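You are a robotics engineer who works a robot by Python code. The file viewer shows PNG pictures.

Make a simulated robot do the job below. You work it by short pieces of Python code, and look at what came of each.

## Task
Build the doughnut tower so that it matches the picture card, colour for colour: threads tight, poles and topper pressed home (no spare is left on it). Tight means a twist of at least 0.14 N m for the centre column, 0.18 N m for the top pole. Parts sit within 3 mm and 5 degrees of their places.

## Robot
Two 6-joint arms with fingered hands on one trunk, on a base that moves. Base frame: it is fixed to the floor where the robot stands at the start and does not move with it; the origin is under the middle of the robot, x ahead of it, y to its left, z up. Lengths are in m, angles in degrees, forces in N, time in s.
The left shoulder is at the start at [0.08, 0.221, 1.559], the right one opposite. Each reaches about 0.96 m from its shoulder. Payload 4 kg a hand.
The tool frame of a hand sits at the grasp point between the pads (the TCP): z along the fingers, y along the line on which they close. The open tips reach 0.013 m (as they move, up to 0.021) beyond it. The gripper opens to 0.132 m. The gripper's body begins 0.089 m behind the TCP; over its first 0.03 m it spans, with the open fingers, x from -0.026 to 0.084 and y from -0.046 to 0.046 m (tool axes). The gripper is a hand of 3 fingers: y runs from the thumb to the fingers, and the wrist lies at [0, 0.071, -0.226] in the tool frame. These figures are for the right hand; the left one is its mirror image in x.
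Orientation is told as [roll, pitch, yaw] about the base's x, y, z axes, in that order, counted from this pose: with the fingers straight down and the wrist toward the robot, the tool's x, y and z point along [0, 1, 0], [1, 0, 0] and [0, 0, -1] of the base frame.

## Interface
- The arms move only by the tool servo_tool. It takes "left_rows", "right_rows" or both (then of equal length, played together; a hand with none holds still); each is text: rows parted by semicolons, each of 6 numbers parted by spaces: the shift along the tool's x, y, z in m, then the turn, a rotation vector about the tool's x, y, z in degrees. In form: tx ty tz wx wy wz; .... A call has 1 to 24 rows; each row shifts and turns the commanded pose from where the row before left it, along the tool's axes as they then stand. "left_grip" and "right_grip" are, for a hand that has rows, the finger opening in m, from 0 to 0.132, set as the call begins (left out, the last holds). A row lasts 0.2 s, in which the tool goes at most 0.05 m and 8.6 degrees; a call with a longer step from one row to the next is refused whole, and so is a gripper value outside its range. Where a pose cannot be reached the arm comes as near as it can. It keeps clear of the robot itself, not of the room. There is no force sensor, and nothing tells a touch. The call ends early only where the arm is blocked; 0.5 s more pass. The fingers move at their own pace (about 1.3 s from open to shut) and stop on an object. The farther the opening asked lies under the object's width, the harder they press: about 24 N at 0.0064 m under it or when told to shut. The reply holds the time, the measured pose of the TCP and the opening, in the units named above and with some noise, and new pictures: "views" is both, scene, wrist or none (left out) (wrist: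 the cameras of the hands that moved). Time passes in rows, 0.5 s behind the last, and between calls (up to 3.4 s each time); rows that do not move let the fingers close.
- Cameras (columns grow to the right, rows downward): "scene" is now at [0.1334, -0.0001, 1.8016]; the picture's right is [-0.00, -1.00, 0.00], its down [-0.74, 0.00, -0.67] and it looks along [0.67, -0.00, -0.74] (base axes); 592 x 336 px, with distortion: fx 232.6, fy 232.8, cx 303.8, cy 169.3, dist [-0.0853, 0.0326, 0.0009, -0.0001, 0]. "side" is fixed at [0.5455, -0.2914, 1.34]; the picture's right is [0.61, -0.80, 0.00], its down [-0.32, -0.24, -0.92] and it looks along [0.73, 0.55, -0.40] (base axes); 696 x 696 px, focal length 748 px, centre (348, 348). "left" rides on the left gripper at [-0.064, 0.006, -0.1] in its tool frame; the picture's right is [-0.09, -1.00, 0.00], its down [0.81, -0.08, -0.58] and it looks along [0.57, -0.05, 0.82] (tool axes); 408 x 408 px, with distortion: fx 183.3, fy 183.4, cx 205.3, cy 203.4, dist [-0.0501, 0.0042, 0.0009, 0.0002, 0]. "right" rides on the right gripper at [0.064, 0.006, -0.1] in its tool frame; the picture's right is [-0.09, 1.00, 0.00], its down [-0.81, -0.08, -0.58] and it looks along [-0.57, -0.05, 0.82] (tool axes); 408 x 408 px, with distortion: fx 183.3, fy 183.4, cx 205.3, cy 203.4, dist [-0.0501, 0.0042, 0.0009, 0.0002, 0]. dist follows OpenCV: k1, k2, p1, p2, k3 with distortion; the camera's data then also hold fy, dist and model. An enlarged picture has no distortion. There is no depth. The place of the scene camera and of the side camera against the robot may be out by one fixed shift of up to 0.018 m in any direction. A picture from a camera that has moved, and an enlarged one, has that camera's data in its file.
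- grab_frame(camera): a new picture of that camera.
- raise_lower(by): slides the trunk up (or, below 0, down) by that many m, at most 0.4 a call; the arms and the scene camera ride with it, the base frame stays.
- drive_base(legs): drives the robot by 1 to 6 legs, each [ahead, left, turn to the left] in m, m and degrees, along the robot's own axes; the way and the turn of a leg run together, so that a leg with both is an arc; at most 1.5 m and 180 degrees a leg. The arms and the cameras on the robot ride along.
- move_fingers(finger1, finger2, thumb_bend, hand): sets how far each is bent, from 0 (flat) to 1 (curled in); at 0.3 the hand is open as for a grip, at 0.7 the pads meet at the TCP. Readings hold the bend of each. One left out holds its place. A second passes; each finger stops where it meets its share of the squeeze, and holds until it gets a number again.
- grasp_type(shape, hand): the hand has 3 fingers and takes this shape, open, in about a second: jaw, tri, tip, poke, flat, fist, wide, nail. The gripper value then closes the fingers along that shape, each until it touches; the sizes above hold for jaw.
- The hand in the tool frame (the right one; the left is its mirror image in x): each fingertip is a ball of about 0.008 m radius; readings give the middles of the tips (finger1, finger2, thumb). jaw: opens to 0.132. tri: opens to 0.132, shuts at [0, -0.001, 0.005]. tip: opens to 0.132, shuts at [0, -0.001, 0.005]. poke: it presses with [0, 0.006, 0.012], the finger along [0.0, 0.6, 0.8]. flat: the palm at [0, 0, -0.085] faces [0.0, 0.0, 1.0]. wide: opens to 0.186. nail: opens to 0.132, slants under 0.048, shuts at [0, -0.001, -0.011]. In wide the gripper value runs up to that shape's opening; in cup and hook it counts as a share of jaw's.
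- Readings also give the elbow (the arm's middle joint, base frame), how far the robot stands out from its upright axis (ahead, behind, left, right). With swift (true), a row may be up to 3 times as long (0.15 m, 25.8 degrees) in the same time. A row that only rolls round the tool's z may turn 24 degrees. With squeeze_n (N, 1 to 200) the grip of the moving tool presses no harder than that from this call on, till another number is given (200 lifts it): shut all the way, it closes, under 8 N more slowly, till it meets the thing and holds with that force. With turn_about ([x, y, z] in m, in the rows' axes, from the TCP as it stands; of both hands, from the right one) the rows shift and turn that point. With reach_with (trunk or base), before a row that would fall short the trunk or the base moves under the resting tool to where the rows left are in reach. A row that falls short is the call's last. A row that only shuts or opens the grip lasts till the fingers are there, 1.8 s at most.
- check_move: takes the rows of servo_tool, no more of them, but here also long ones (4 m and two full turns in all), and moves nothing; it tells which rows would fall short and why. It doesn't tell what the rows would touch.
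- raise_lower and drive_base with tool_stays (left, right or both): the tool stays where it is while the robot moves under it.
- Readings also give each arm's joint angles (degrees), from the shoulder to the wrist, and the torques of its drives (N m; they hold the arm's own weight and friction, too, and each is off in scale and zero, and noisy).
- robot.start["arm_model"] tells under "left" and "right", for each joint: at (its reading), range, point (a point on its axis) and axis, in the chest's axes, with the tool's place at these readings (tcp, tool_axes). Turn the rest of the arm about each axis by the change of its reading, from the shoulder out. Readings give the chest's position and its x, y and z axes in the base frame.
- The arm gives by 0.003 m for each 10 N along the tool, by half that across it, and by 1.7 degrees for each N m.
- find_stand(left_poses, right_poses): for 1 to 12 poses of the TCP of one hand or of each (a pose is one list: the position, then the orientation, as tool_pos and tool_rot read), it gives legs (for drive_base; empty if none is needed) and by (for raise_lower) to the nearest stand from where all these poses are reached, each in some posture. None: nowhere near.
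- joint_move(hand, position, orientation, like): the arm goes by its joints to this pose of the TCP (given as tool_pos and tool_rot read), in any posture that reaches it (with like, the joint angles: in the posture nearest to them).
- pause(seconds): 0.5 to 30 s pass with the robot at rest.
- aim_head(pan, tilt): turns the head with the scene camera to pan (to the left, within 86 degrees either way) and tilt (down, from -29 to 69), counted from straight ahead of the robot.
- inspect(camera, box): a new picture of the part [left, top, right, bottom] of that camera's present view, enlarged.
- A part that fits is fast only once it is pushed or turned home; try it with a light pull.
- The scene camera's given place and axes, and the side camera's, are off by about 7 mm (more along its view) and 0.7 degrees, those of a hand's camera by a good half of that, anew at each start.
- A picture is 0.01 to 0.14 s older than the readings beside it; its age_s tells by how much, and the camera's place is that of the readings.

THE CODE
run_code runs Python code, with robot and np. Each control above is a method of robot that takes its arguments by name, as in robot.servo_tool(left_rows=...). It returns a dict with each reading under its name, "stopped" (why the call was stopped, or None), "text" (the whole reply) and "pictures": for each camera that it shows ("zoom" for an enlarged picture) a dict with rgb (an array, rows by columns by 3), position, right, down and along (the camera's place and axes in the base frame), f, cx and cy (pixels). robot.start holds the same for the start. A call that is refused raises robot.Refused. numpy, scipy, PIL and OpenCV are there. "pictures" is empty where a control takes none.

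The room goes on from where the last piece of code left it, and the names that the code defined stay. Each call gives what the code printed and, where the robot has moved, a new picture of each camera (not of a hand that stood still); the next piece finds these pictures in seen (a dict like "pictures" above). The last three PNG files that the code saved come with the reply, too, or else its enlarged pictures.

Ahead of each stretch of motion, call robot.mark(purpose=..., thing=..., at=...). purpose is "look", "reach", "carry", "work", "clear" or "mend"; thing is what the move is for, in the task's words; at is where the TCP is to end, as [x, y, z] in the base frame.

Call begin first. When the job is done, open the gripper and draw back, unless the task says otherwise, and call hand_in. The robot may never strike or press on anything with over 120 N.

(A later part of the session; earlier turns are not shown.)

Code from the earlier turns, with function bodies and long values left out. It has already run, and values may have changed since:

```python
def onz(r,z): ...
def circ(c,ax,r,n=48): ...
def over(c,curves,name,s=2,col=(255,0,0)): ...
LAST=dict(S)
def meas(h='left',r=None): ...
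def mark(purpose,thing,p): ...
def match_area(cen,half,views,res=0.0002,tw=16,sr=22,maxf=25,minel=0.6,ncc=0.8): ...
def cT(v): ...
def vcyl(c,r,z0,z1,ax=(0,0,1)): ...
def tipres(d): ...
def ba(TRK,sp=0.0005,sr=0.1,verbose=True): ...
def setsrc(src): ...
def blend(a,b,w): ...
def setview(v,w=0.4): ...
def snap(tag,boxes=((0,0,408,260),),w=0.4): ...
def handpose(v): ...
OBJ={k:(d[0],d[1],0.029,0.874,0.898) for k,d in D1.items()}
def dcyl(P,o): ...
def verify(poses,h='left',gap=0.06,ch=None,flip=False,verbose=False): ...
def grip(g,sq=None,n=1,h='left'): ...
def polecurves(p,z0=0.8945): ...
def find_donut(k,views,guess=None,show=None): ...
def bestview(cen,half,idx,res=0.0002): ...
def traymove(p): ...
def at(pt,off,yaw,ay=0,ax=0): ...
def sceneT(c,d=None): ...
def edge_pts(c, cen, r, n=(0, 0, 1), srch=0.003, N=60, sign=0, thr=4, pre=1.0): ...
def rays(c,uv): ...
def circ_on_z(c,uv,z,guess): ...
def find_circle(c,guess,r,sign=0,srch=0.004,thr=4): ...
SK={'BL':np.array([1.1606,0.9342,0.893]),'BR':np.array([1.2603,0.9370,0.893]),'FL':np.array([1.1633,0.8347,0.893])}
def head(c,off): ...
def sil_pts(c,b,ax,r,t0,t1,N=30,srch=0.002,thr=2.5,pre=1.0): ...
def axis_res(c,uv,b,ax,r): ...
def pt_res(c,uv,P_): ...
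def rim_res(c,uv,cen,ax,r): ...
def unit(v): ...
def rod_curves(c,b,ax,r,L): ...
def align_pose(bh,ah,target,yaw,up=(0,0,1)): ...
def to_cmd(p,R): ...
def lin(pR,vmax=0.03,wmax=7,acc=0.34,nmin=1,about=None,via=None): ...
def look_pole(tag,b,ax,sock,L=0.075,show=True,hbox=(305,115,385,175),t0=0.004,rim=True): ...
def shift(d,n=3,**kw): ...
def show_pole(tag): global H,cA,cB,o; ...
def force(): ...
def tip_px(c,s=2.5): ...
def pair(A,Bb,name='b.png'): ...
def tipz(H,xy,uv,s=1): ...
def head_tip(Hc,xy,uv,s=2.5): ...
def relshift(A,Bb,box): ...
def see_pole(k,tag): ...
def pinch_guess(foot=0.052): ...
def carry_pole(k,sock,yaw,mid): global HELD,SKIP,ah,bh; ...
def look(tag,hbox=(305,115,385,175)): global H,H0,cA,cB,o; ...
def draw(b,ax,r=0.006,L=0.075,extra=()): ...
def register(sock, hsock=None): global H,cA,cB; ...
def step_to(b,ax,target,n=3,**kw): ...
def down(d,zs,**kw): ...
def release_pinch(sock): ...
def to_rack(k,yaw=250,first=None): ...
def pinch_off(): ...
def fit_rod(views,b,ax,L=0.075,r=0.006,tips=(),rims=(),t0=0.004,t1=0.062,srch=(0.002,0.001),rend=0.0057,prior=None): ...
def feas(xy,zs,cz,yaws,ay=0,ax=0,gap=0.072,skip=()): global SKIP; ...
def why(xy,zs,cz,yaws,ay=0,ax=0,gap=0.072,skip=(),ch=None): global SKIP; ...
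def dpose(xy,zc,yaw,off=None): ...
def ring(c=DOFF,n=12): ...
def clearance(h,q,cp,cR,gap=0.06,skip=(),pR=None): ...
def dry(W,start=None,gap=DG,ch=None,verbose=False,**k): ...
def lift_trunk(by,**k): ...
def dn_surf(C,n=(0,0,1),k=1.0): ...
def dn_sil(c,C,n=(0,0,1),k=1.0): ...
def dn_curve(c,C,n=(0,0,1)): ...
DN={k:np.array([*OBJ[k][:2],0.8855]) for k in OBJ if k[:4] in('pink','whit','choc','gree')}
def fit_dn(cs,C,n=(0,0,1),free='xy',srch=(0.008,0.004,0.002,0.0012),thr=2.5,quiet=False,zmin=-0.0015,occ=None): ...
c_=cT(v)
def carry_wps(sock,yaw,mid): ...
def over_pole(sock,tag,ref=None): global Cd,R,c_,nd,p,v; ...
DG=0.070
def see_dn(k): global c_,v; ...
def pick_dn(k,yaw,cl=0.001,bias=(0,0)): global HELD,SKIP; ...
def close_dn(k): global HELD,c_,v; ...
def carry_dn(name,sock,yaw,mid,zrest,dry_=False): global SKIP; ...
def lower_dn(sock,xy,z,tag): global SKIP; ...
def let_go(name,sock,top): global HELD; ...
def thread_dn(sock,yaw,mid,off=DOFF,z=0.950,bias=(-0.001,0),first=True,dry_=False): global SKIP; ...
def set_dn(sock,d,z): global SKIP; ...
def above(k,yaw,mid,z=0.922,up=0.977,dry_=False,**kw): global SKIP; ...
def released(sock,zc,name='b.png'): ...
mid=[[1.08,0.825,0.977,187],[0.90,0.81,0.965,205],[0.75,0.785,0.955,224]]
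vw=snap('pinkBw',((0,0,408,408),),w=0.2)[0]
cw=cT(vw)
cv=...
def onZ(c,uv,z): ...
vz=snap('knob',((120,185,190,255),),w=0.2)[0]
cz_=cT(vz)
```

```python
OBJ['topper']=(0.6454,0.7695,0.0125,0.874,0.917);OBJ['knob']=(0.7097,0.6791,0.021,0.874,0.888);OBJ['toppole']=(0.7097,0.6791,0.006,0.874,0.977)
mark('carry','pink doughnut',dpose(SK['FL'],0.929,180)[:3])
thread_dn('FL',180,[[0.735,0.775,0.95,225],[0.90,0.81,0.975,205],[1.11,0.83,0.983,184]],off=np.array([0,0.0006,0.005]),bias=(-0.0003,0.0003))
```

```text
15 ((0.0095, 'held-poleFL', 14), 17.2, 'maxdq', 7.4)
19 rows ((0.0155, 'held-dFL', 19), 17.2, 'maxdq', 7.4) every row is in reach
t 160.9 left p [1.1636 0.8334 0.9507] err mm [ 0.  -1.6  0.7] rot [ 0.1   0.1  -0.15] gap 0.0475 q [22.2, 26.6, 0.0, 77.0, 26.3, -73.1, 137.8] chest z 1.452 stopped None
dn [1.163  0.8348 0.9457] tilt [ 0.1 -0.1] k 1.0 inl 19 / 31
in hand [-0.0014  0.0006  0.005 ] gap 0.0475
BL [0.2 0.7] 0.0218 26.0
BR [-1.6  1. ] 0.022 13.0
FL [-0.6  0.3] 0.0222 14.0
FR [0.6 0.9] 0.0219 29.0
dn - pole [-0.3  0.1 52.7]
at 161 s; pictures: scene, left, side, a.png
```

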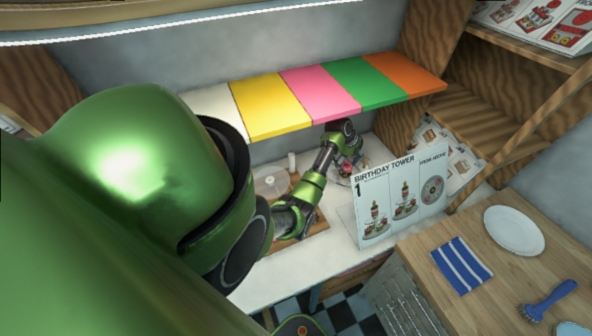

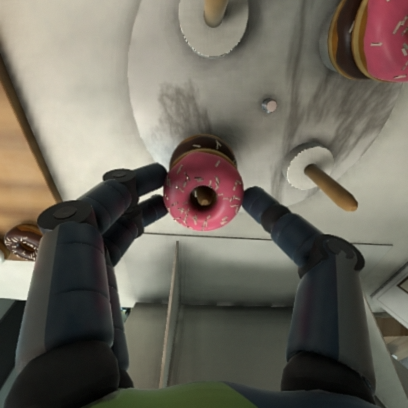

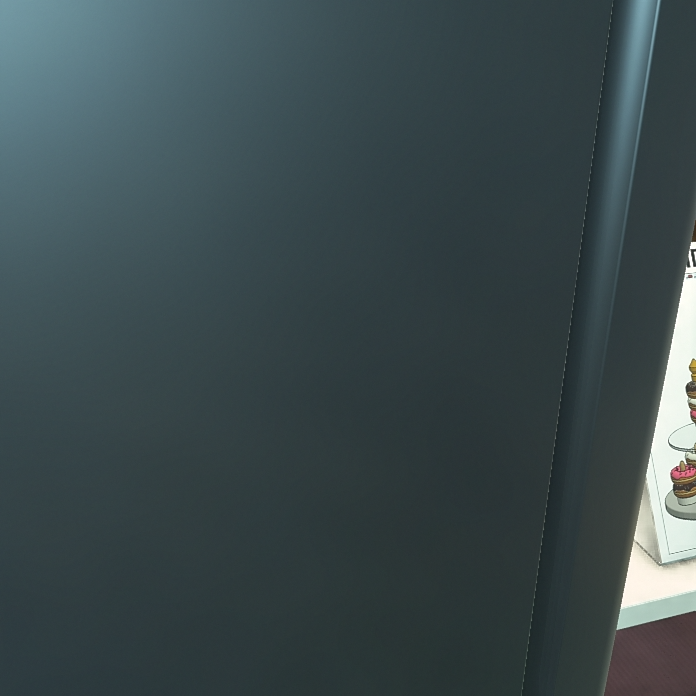

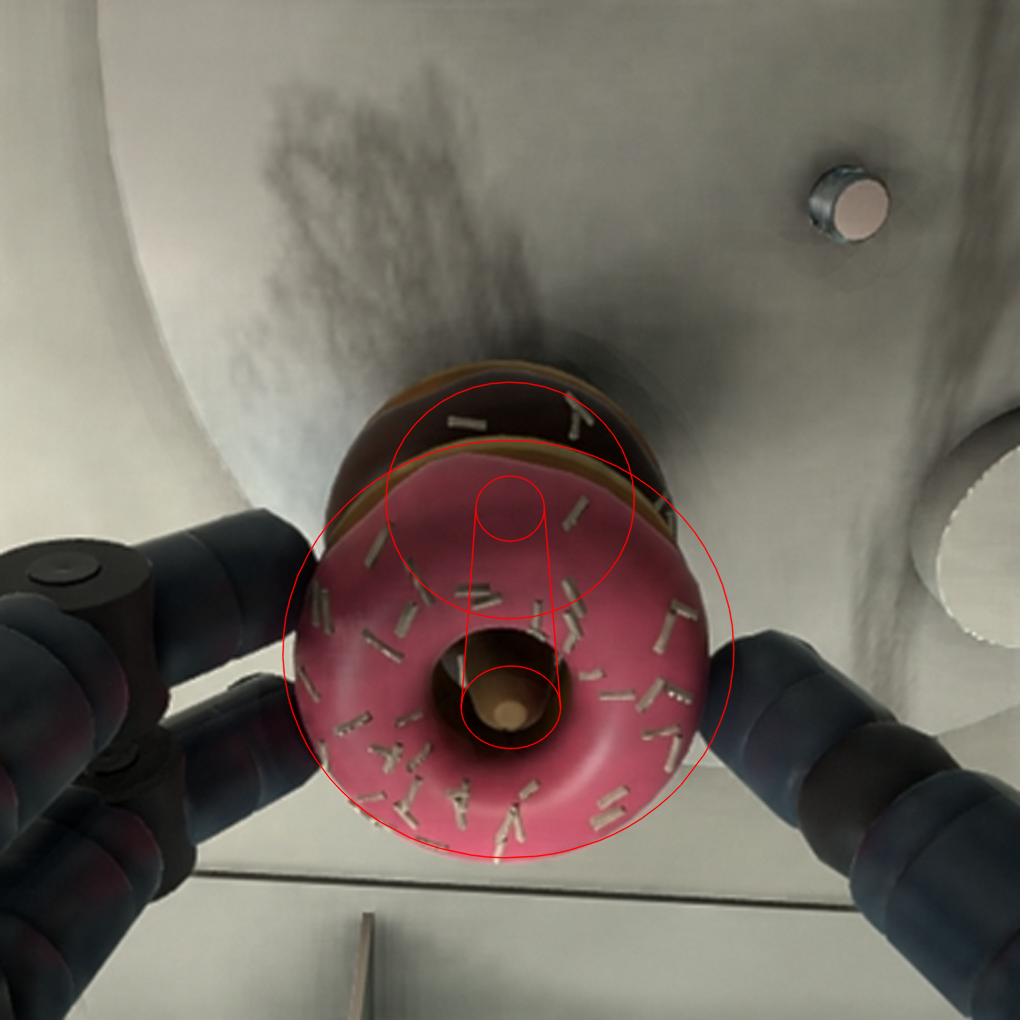

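```python
set_dn('FL',(0.0008,-0.0005),0.9333);let_go('pink','FL',0.942);released('FL',0.929)
print(why(OBJ['greenB'],(0.891,0.93,0.96),1.452,range(220,262,6),gap=DG,skip=('greenB',)))
mid=[[1.08,0.825,0.977,187],[0.88,0.82,0.968,208],[0.66,0.795,0.96,238]]
above('greenB',246,mid,dry_=True);above('greenB',246,mid)
```

```text
2 rows ((0.0367, 'fing-poleFR', 2), 35.0, 'maxdq', 1.0) every row is in reach
t 161.6 left p [1.1636 0.8354 0.9333] err mm [-0.7  0.9  0. ] rot [ 0.1  -0.   -0.15] gap 0.0475 q [22.2, 26.6, 0.0, 74.3, 26.7, -70.7, 136.5] chest z 1.452 stopped None
dn [1.1619 0.8367 0.929 ] tilt [0. 0.] k 1.0 inl 44 / 47
rel [-1.4  2.  36. ]
220:12 fing-topper j5 | 226:10 fing-whiteA j5 | 232:9 fing-whiteA j6 | 238:10 fing-whiteA j6 | 244:11 fing-whiteA j7 | 250:13 fing-whiteA j8 | 256:16 fing-whiteA j9
(18, ((0.0065, 'fing-dFL', 1), 7.8, 'maxdq', 8.8))
18 rows ((0.0065, 'fing-dFL', 1), 7.8, 'maxdq', 8.8) every row is in reach
t 167.5 left p [0.5849 0.7637 0.9236] err mm [-0.7 -1.1  1.6] rot [-0.18  0.08  0.05] gap 0.0688 q [100.0, -17.9, 0.0, 125.4, 31.2, -82.2, 129.8] chest z 1.451 stopped None
dn [0.5865 0.7638 0.8865] tilt [0. 0.] k 1.0 inl 44 / 47
moved mm [ 1.2 -0.4  0. ]
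at 168 s; pictures: scene, left, side, b.png, a.png
```

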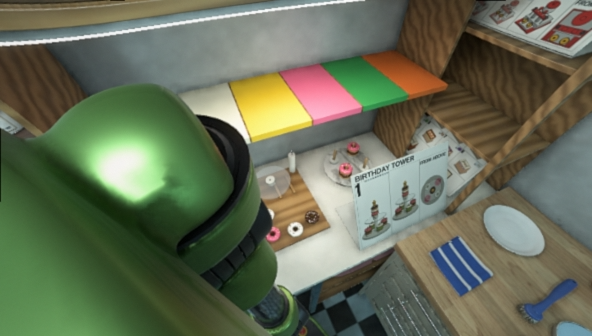

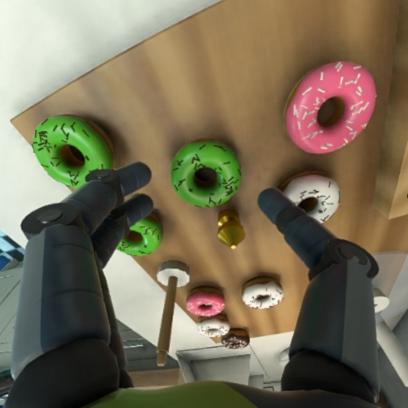

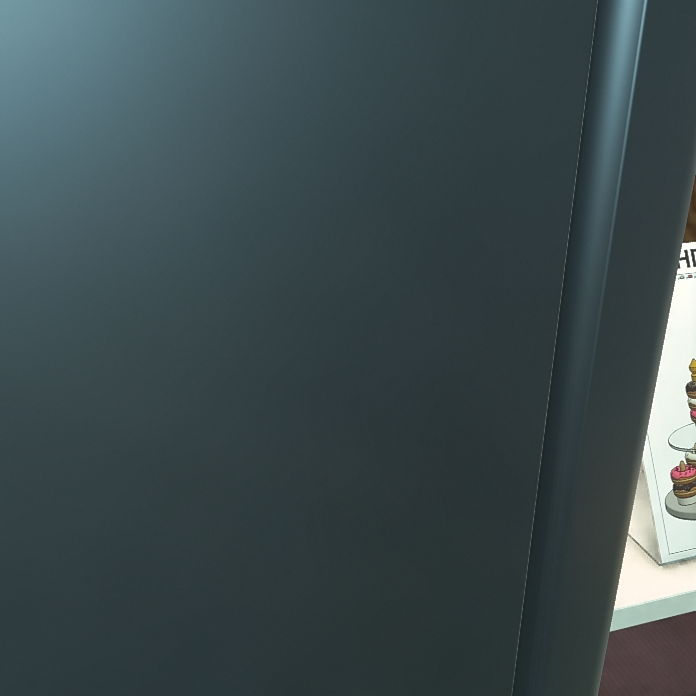

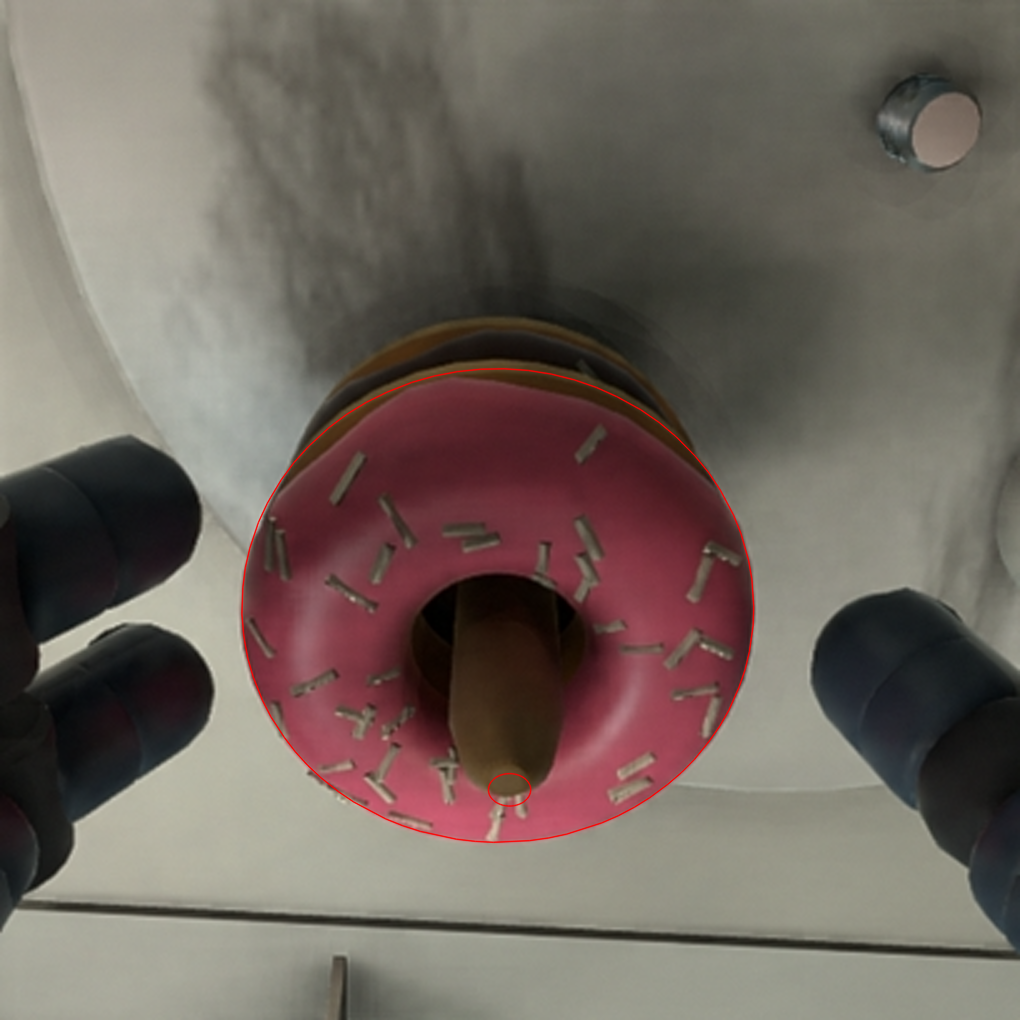

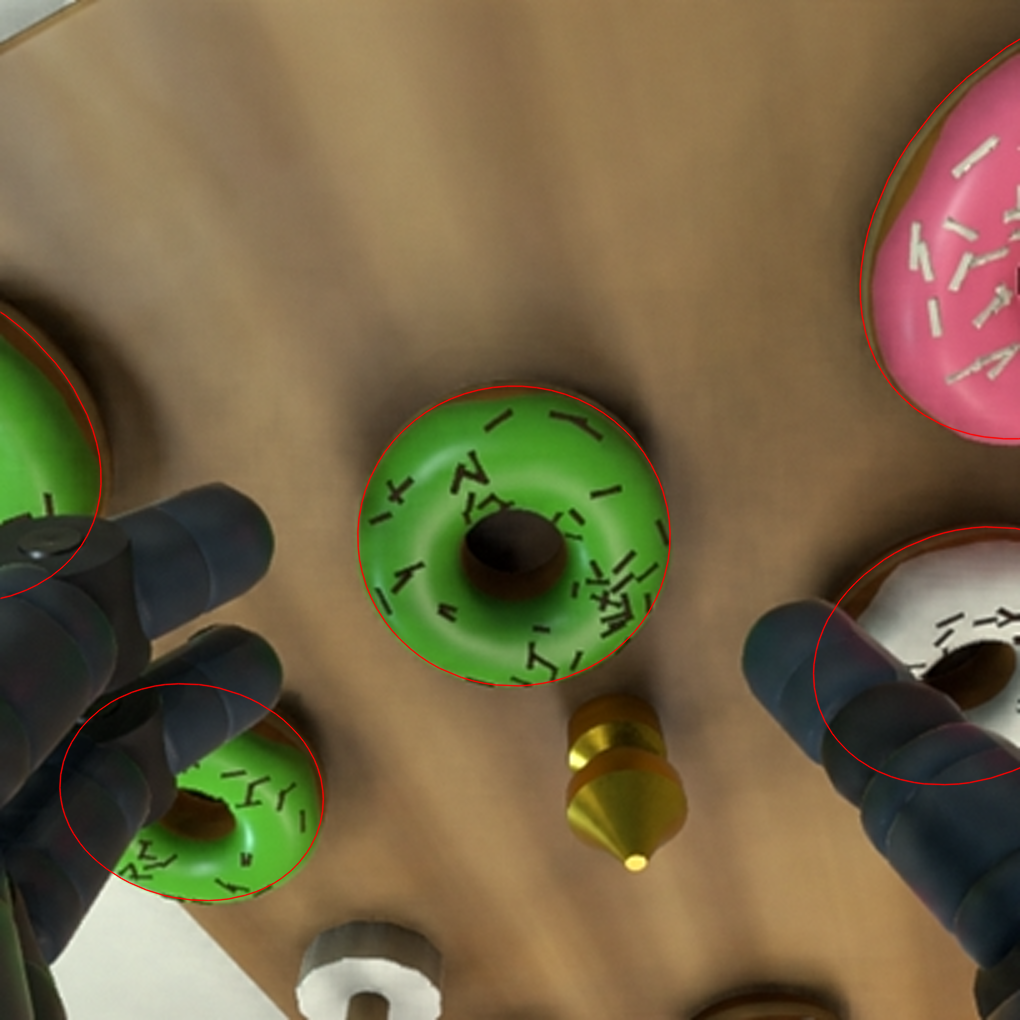

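```python
pick_dn('greenB',246);close_dn('greenB')
mid=[[0.60,0.775,0.945,244],[0.70,0.81,0.97,234],[0.92,0.85,0.978,212],[1.09,0.895,0.983,201]]
thread_dn('BL',199,mid,off=np.array([0,0.0006,0.005]),bias=(-0.0003,0),dry_=True)
```

```text
4 rows ((0.0063, 'fing-greenB', 4), 8.7, 'maxdq', 1.7) every row is in reach
t 168.9 left p [0.5878 0.765  0.8895] err mm [ 0.6 -0.  -1. ] rot [-0.22 -0.01  0.05] gap 0.0688 q [99.7, -18.7, 0.0, 120.3, 31.6, -77.0, 127.0] chest z 1.451 stopped None
t 170.3 left p [0.5877 0.765  0.8894] err mm [ 0.5 -0.1 -1.1] rot [-0.18  0.08  0.05] gap 0.0514 q [99.7, -18.7, 0.0, 120.3, 31.6, -77.0, 126.9] chest z 1.451 stopped None
tips [[-0.012, 0.0341, 0.0044], [0.0119, 0.0337, 0.0051], [-0.0009, -0.034, 0.0047]] [0.54, 0.54, 0.55]
close time 1.4000000000000057
19 ((0.0094, 'held-poleBL', 18), 8.8, 'maxdq', 9.6)
at 170 s; pictures: scene, left, side, a.png
```

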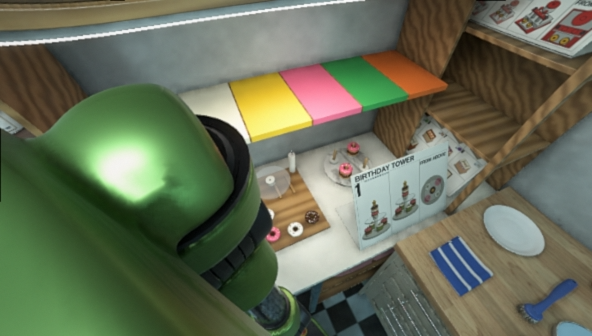

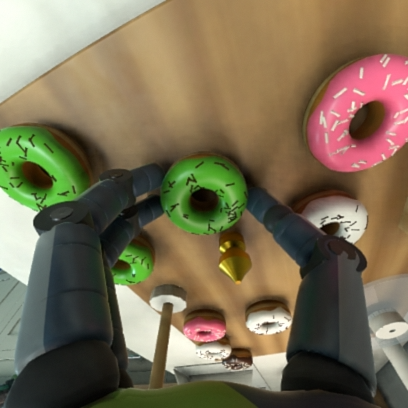

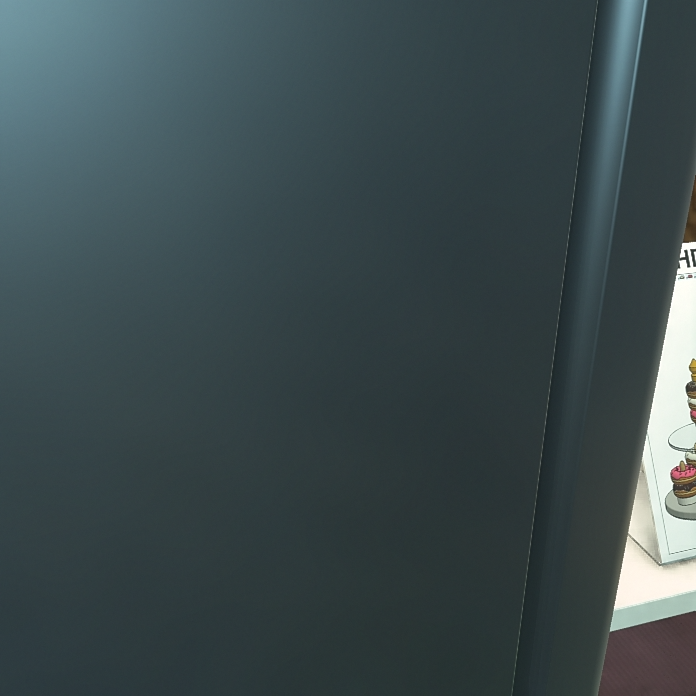

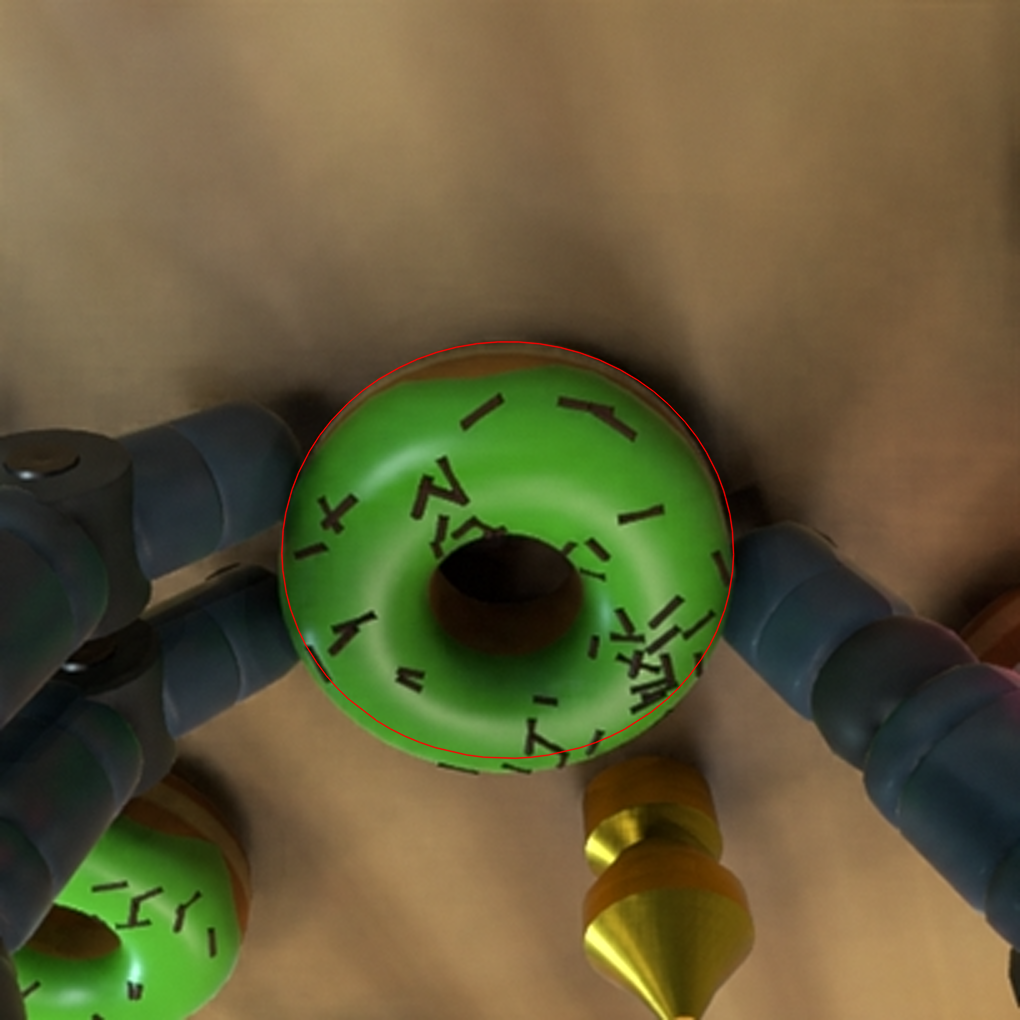

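```python
mark('carry','green doughnut',dpose(SK['BL'],0.9055,199)[:3])
thread_dn('BL',199,mid,off=np.array([0,0.0008,0.004]),bias=(-0.0003,0))
```

```text
19 ((0.0087, 'held-poleBL', 18), 8.8, 'maxdq', 9.7)
23 rows ((0.015, 'held-topper', 2), 8.8, 'maxdq', 9.7) every row is in reach
t 176.0 left p [1.1612 0.9343 0.9506] err mm [ 0.2 -0.2  0.6] rot [0.06 0.13 0.25] gap 0.0462 q [27.6, 36.7, 0.0, 60.3, 19.5, -61.7, 148.8] chest z 1.451 stopped None
dn [1.162  0.9332 0.9456] tilt [ 0.1 -0.1] k 1.0 inl 15 / 38
in hand [ 0.0013 -0.0004  0.005 ] gap 0.0462
BL [ 1.  -0.3] 0.0217 18.0
BR [-0.8  0.9] 0.0217 9.0
FL [ 1.3 -1.1] 0.0222 17.0
FR [1.5 0.5] 0.0216 22.0
dn - pole [ 1.4 -1.  52.6]
at 176 s; pictures: scene, left, side, a.png
```

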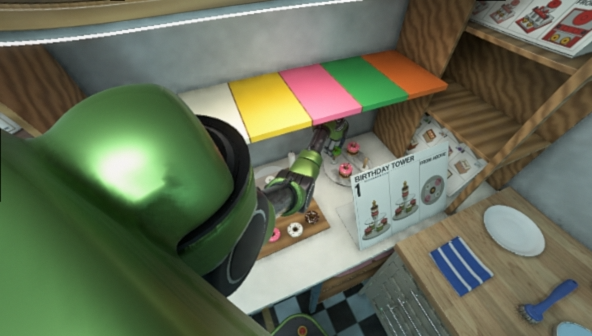

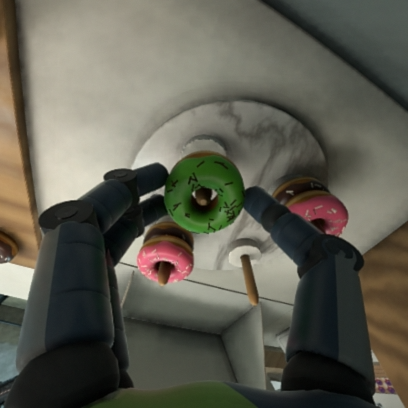

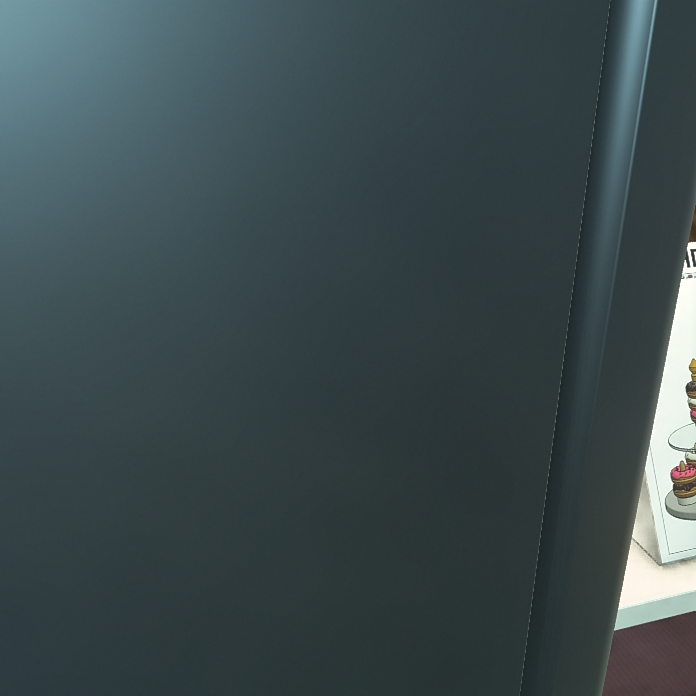

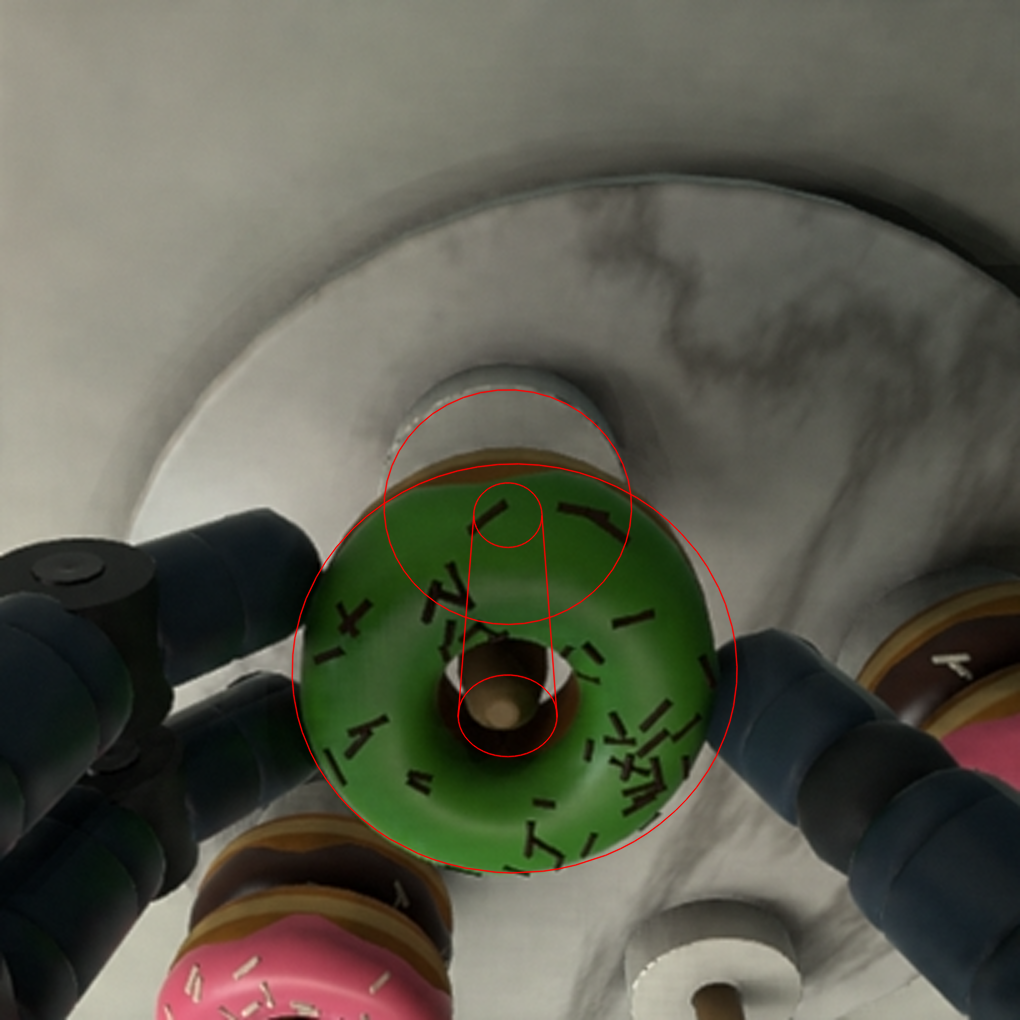

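```python
set_dn('BL',(-0.0007,0),0.9087);let_go('green','BL',0.918);released('BL',0.9055)
print(why(OBJ['whiteB'],(0.891,0.93,0.96),1.452,range(180,226,6),gap=DG,skip=('whiteB',)))
mid=[[1.08,0.89,0.977,199],[0.95,0.835,0.968,199],[0.82,0.79,0.948,199]]
above('whiteB',199,mid,dry_=True);above('whiteB',199,mid)
```

```text
4 rows ((0.0167, 'fing-dBR', 4), 24.0, 'maxdq', 3.2) every row is in reach
t 177.1 left p [1.1603 0.9325 0.9086] err mm [-0.  -2.  -0.1] rot [-0.07  0.19  0.35] gap 0.0461 q [27.5, 37.0, 0.0, 52.7, 21.0, -55.0, 145.9] chest z 1.451 stopped None
dn [1.1596 0.9325 0.9055] tilt [0. 0.] k 1.0 inl 40 / 43
rel [-1.  -1.7 12.5]
180:40 wrist-shelf j10 | 186:38 fing-pinkD j13 | 192:34 fing-pinkD j17 | 198:29 fing-pinkD j20 | 204:24 fing-pinkD j19 | 210:19 fing-pinkD j18 | 216:14 fing-pinkD j17 | 222:10 fing-pinkD j17
(15, ((0.0059, 'fing-dBL', 1), 21.5, 'maxdq', 10.5))
15 rows ((0.0059, 'fing-dBL', 1), 21.5, 'maxdq', 10.5) every row is in reach
t 182.4 left p [0.7844 0.779  0.9207] err mm [ 0.1 -0.2 -1.3] rot [-0.13  0.06 -0.25] gap 0.0697 q [63.8, -13.8, 0.0, 121.6, 35.3, -88.2, 121.2] chest z 1.452 stopped None
dn [0.785  0.7799 0.8865] tilt [0. 0.] k 1.0 inl 36 / 47
moved mm [1.3 0.9 0. ]
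at 182 s; pictures: scene, left, side, b.png, a.png
```

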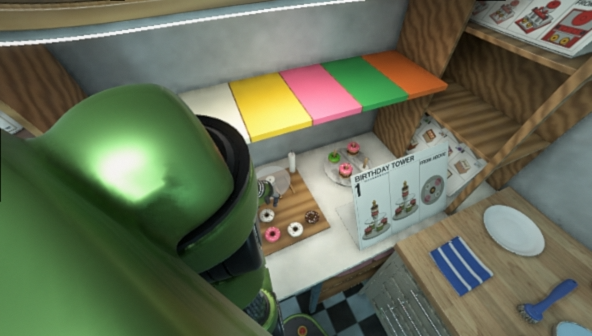

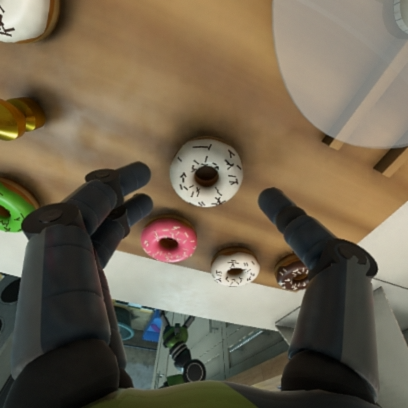

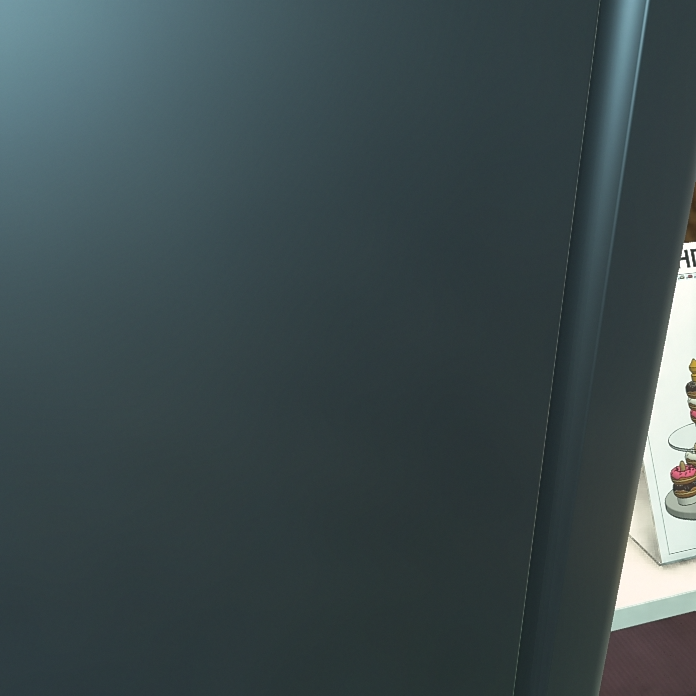

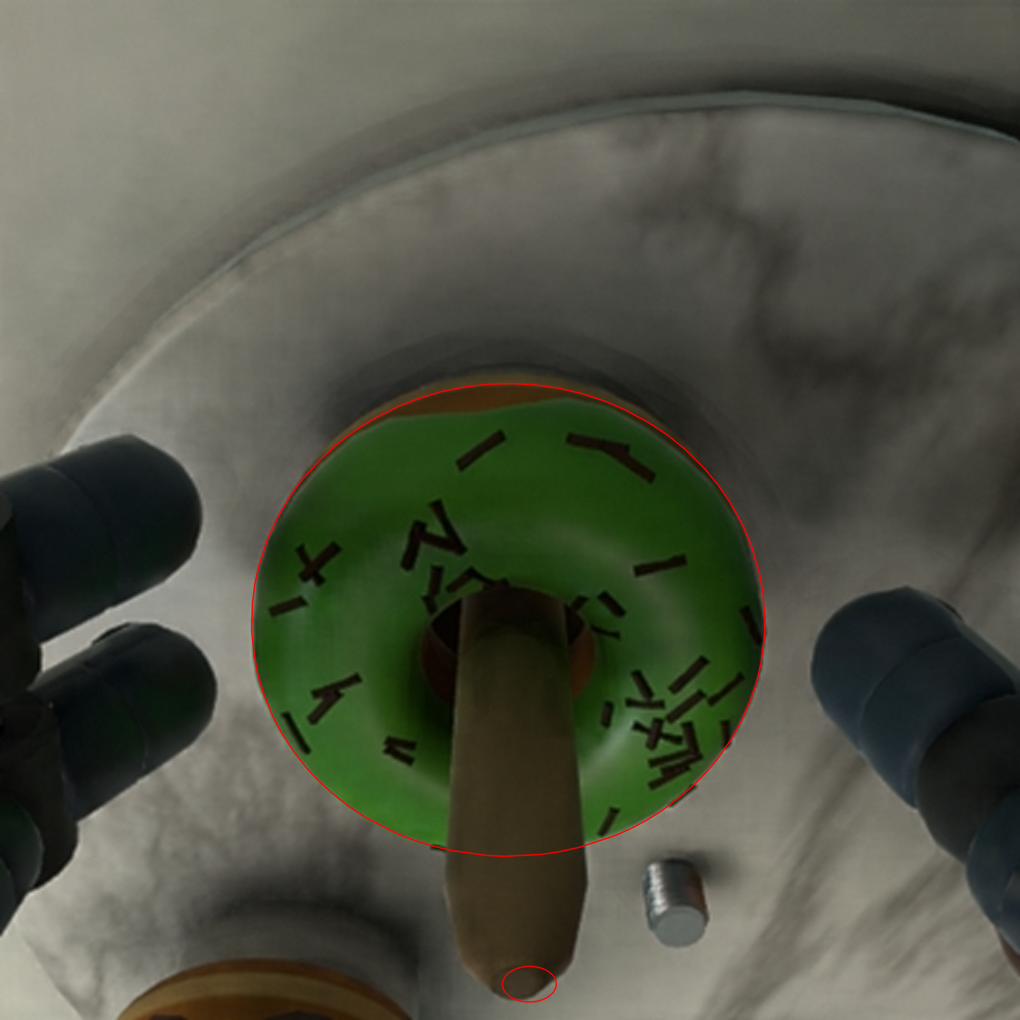

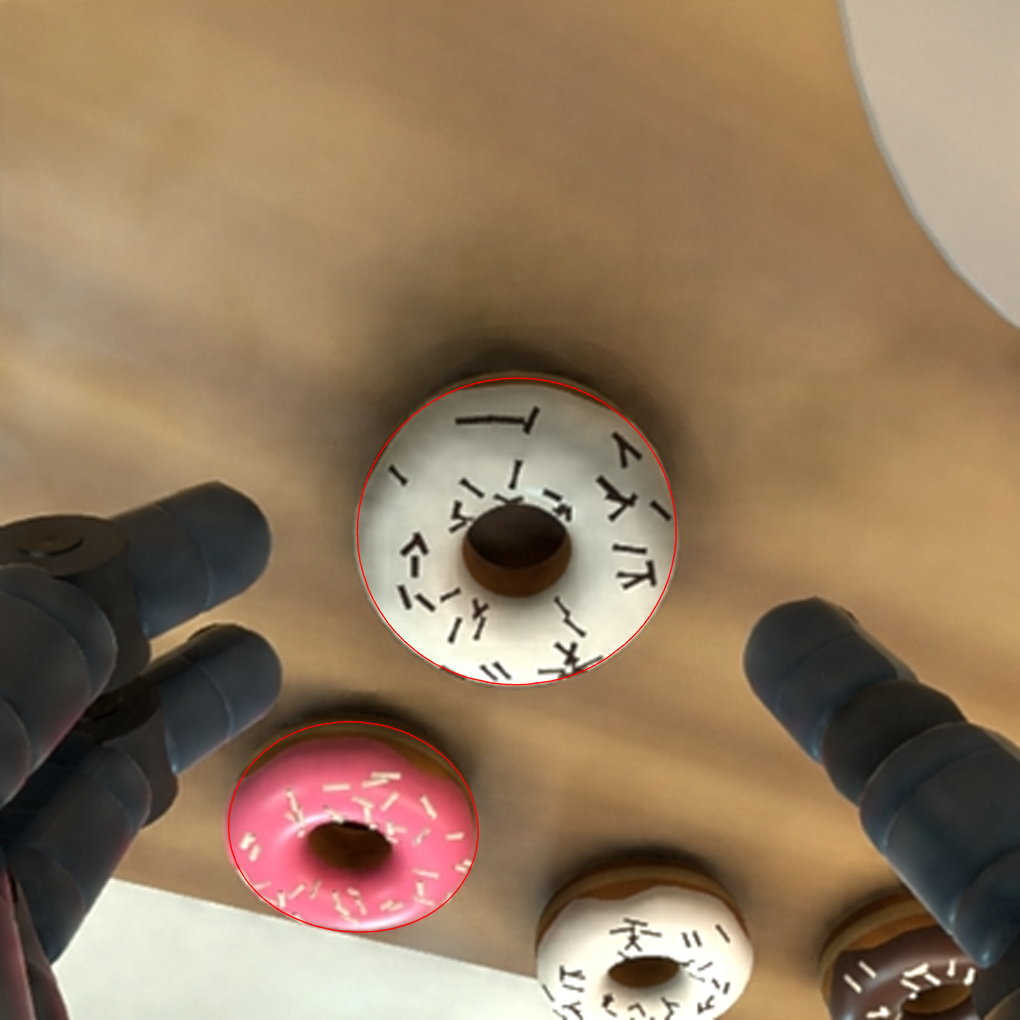

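```python
pick_dn('whiteB',199);close_dn('whiteB');zg=meas()[0][2];assert 0.047<LAST['left_finger_gap']<0.054
import shutil;shutil.copy('a.png','b.png')
mid=[[0.815,0.79,0.95,199],[0.95,0.838,0.978,199],[1.09,0.897,0.983,199]]
mark('carry','white doughnut',dpose(SK['BL'],0.929,199)[:3])
thread_dn('BL',199,mid,off=np.array([0,0.0008,0.004]),bias=(-0.0007,0.0003))
```

```text
4 rows ((0.0066, 'fing-whiteB', 4), 26.5, 'maxdq', 1.6) every row is in reach
t 183.7 left p [0.7861 0.7791 0.8912] err mm [ 0.6 -1.   0.7] rot [-0.03  0.09 -0.25] gap 0.0697 q [63.6, -14.5, 0.0, 117.1, 35.4, -83.8, 118.4] chest z 1.452 stopped None
t 185.0 left p [0.786  0.779  0.8909] err mm [ 0.4 -1.1  0.4] rot [-0.03  0.09 -0.25] gap 0.0505 q [63.6, -14.5, 0.0, 117.1, 35.4, -83.8, 118.3] chest z 1.452 stopped None
tips [[-0.0129, 0.0333, 0.0047], [0.0118, 0.0328, 0.0052], [0.0003, -0.0332, 0.0038]] [0.55, 0.55, 0.55]
close time 1.3000000000000114
14 ((0.0087, 'held-poleBL', 13), 21.4, 'maxdq', 9.4)
18 rows ((0.0155, 'held-dBL', 18), 21.4, 'maxdq', 9.4) every row is in reach
t 189.7 left p [1.1603 0.9336 0.9506] err mm [-0.4 -1.2  0.6] rot [-0.03  0.09 -0.25] gap 0.0488 q [27.7, 36.7, 0.0, 60.4, 20.0, -62.0, 148.3] chest z 1.452 stopped None
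dn [1.1585 0.9323 0.9456] tilt [0.1 0. ] k 1.0 inl 23 / 40
in hand [0.0007 0.0021 0.005 ] gap 0.0488
BL [-0.7  0.3] 0.0224 15.0
BR [-1.4  0.5] 0.0213 19.0
FL [-0.9 -1.5] 0.0219 12.0
FR [ 1.7 -0.4] 0.0216 19.0
dn - pole [-2.1 -1.9 52.6]
at 190 s; pictures: scene, left, side, b.png, a.png
```

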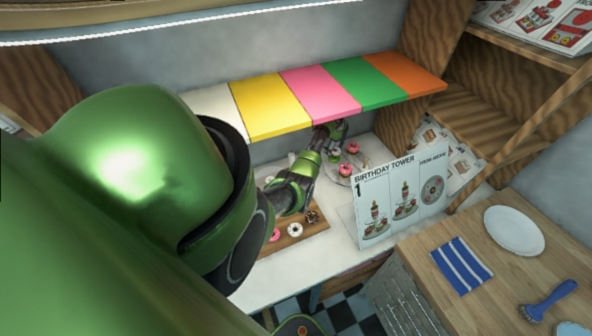

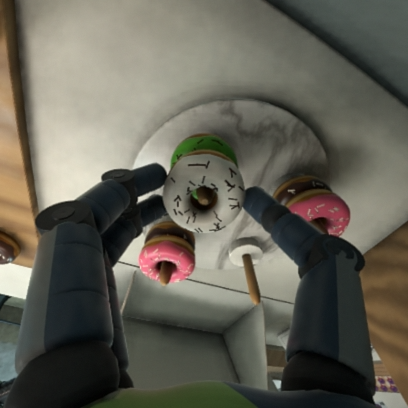

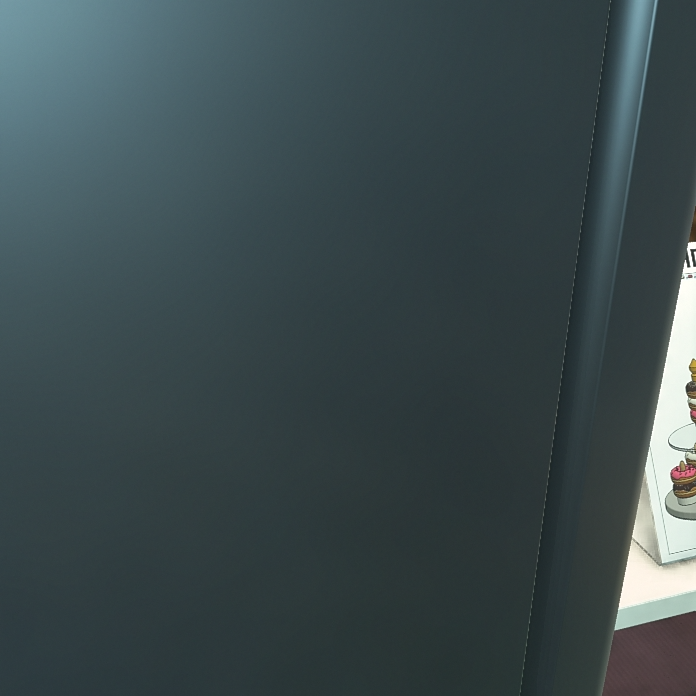

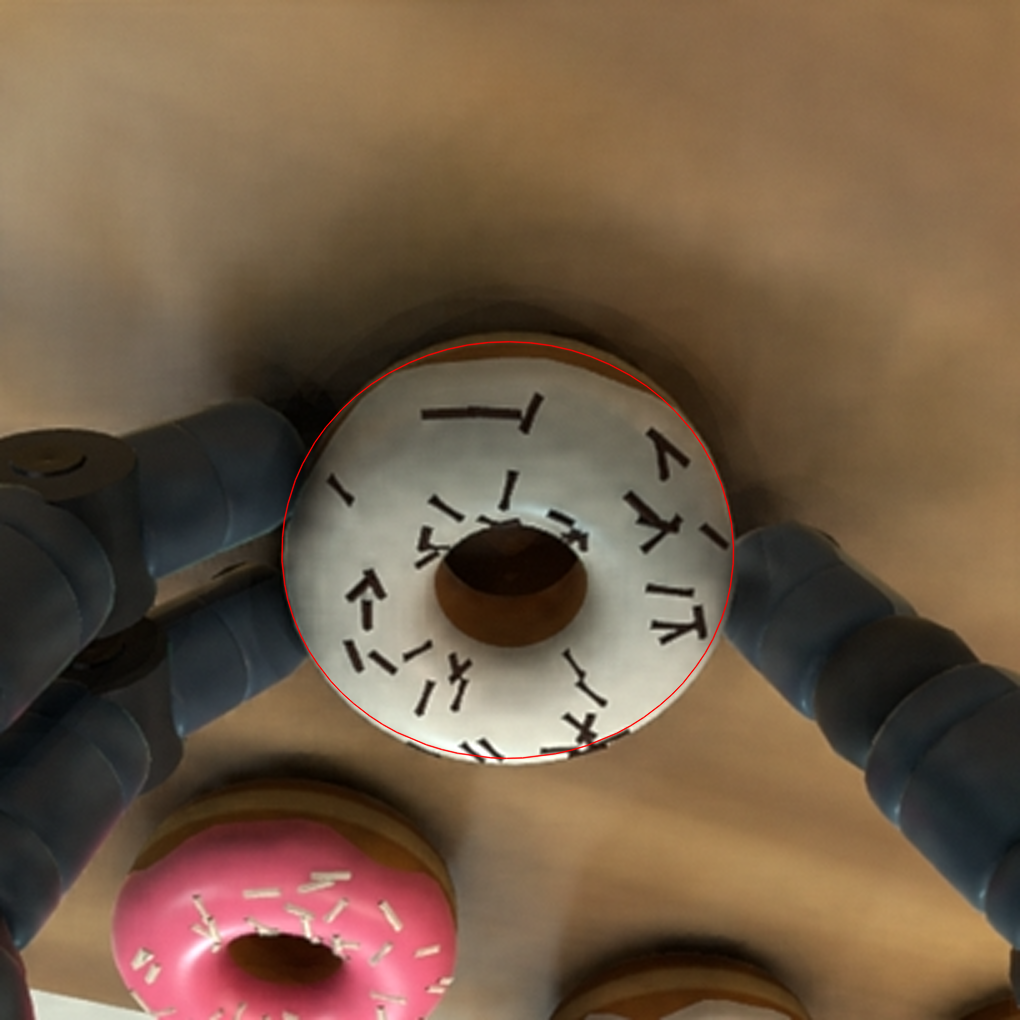

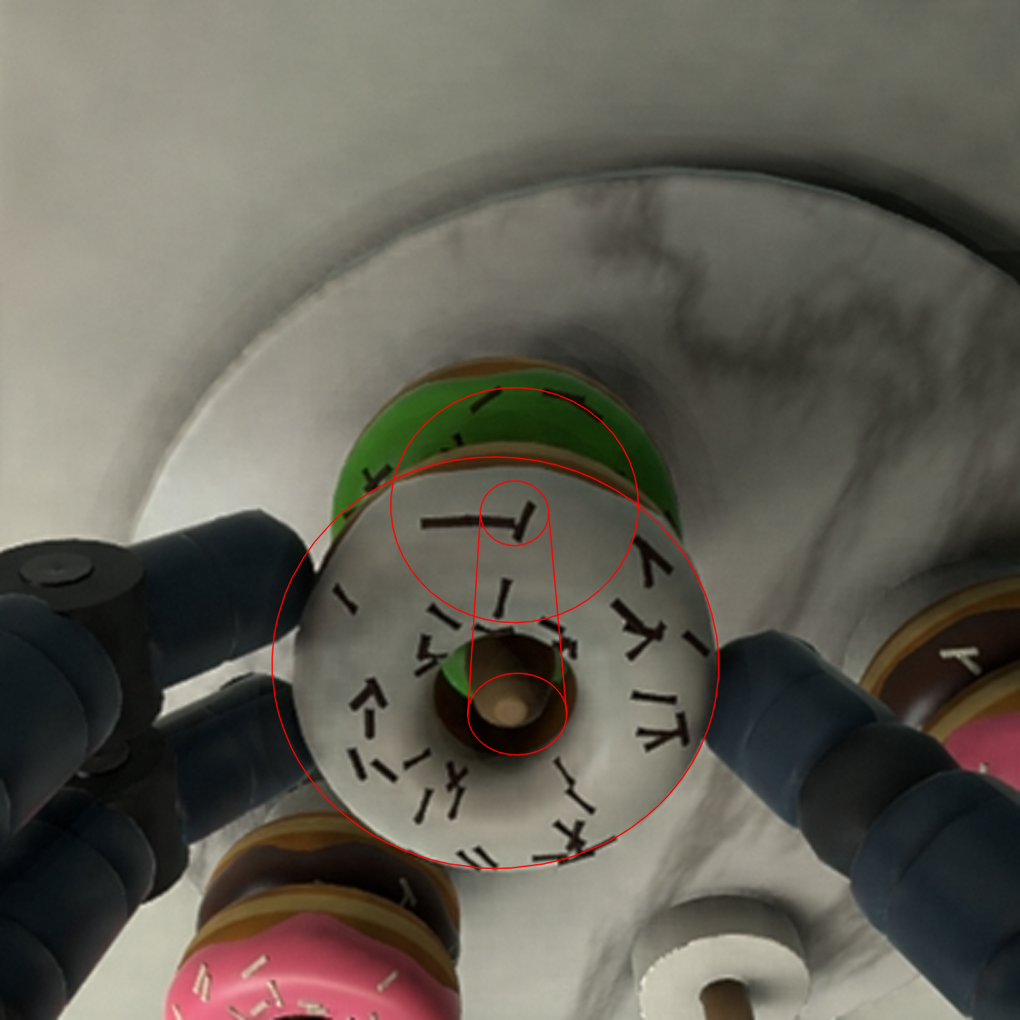

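```python
set_dn('BL',(0.0004,0.0005),0.9335);let_go('white','BL',0.942);released('BL',0.929)
print(why(OBJ['greenD'],(0.891,0.93,0.95),1.452,range(232,270,6),gap=DG,skip=('greenD',)))
mid=[[1.08,0.89,0.977,200],[0.90,0.825,0.968,212],[0.70,0.785,0.955,236],[0.635,0.73,0.945,248]]
above('greenD',252,mid,dry_=True)
```

```text
2 rows ((0.0247, 'fing-dBR', 2), 24.5, 'maxdq', 1.2) every row is in reach
t 190.6 left p [1.1608 0.9341 0.9344] err mm [-0.3 -1.2  0.9] rot [-0.16  0.16 -0.25] gap 0.0488 q [27.7, 36.9, 0.0, 57.3, 20.5, -59.4, 147.2] chest z 1.452 stopped None
dn [1.1599 0.9338 0.929 ] tilt [0. 0.] k 1.0 inl 40 / 45
rel [-0.7 -0.4 36. ]
232:18 fing-greenC j1 | 238:23 fing-greenC j2 | 244:24 fing-topper j3 | 250:23 fing-topper j5 | 256:22 fing-topper j6 | 262:22 fing-topper j6 | 268:24 fing-topper j5
(19, ((0.0067, 'fing-dBL', 1), 6.4, 'maxdq', 11.9))
at 192 s; pictures: scene, left, side, b.png
```

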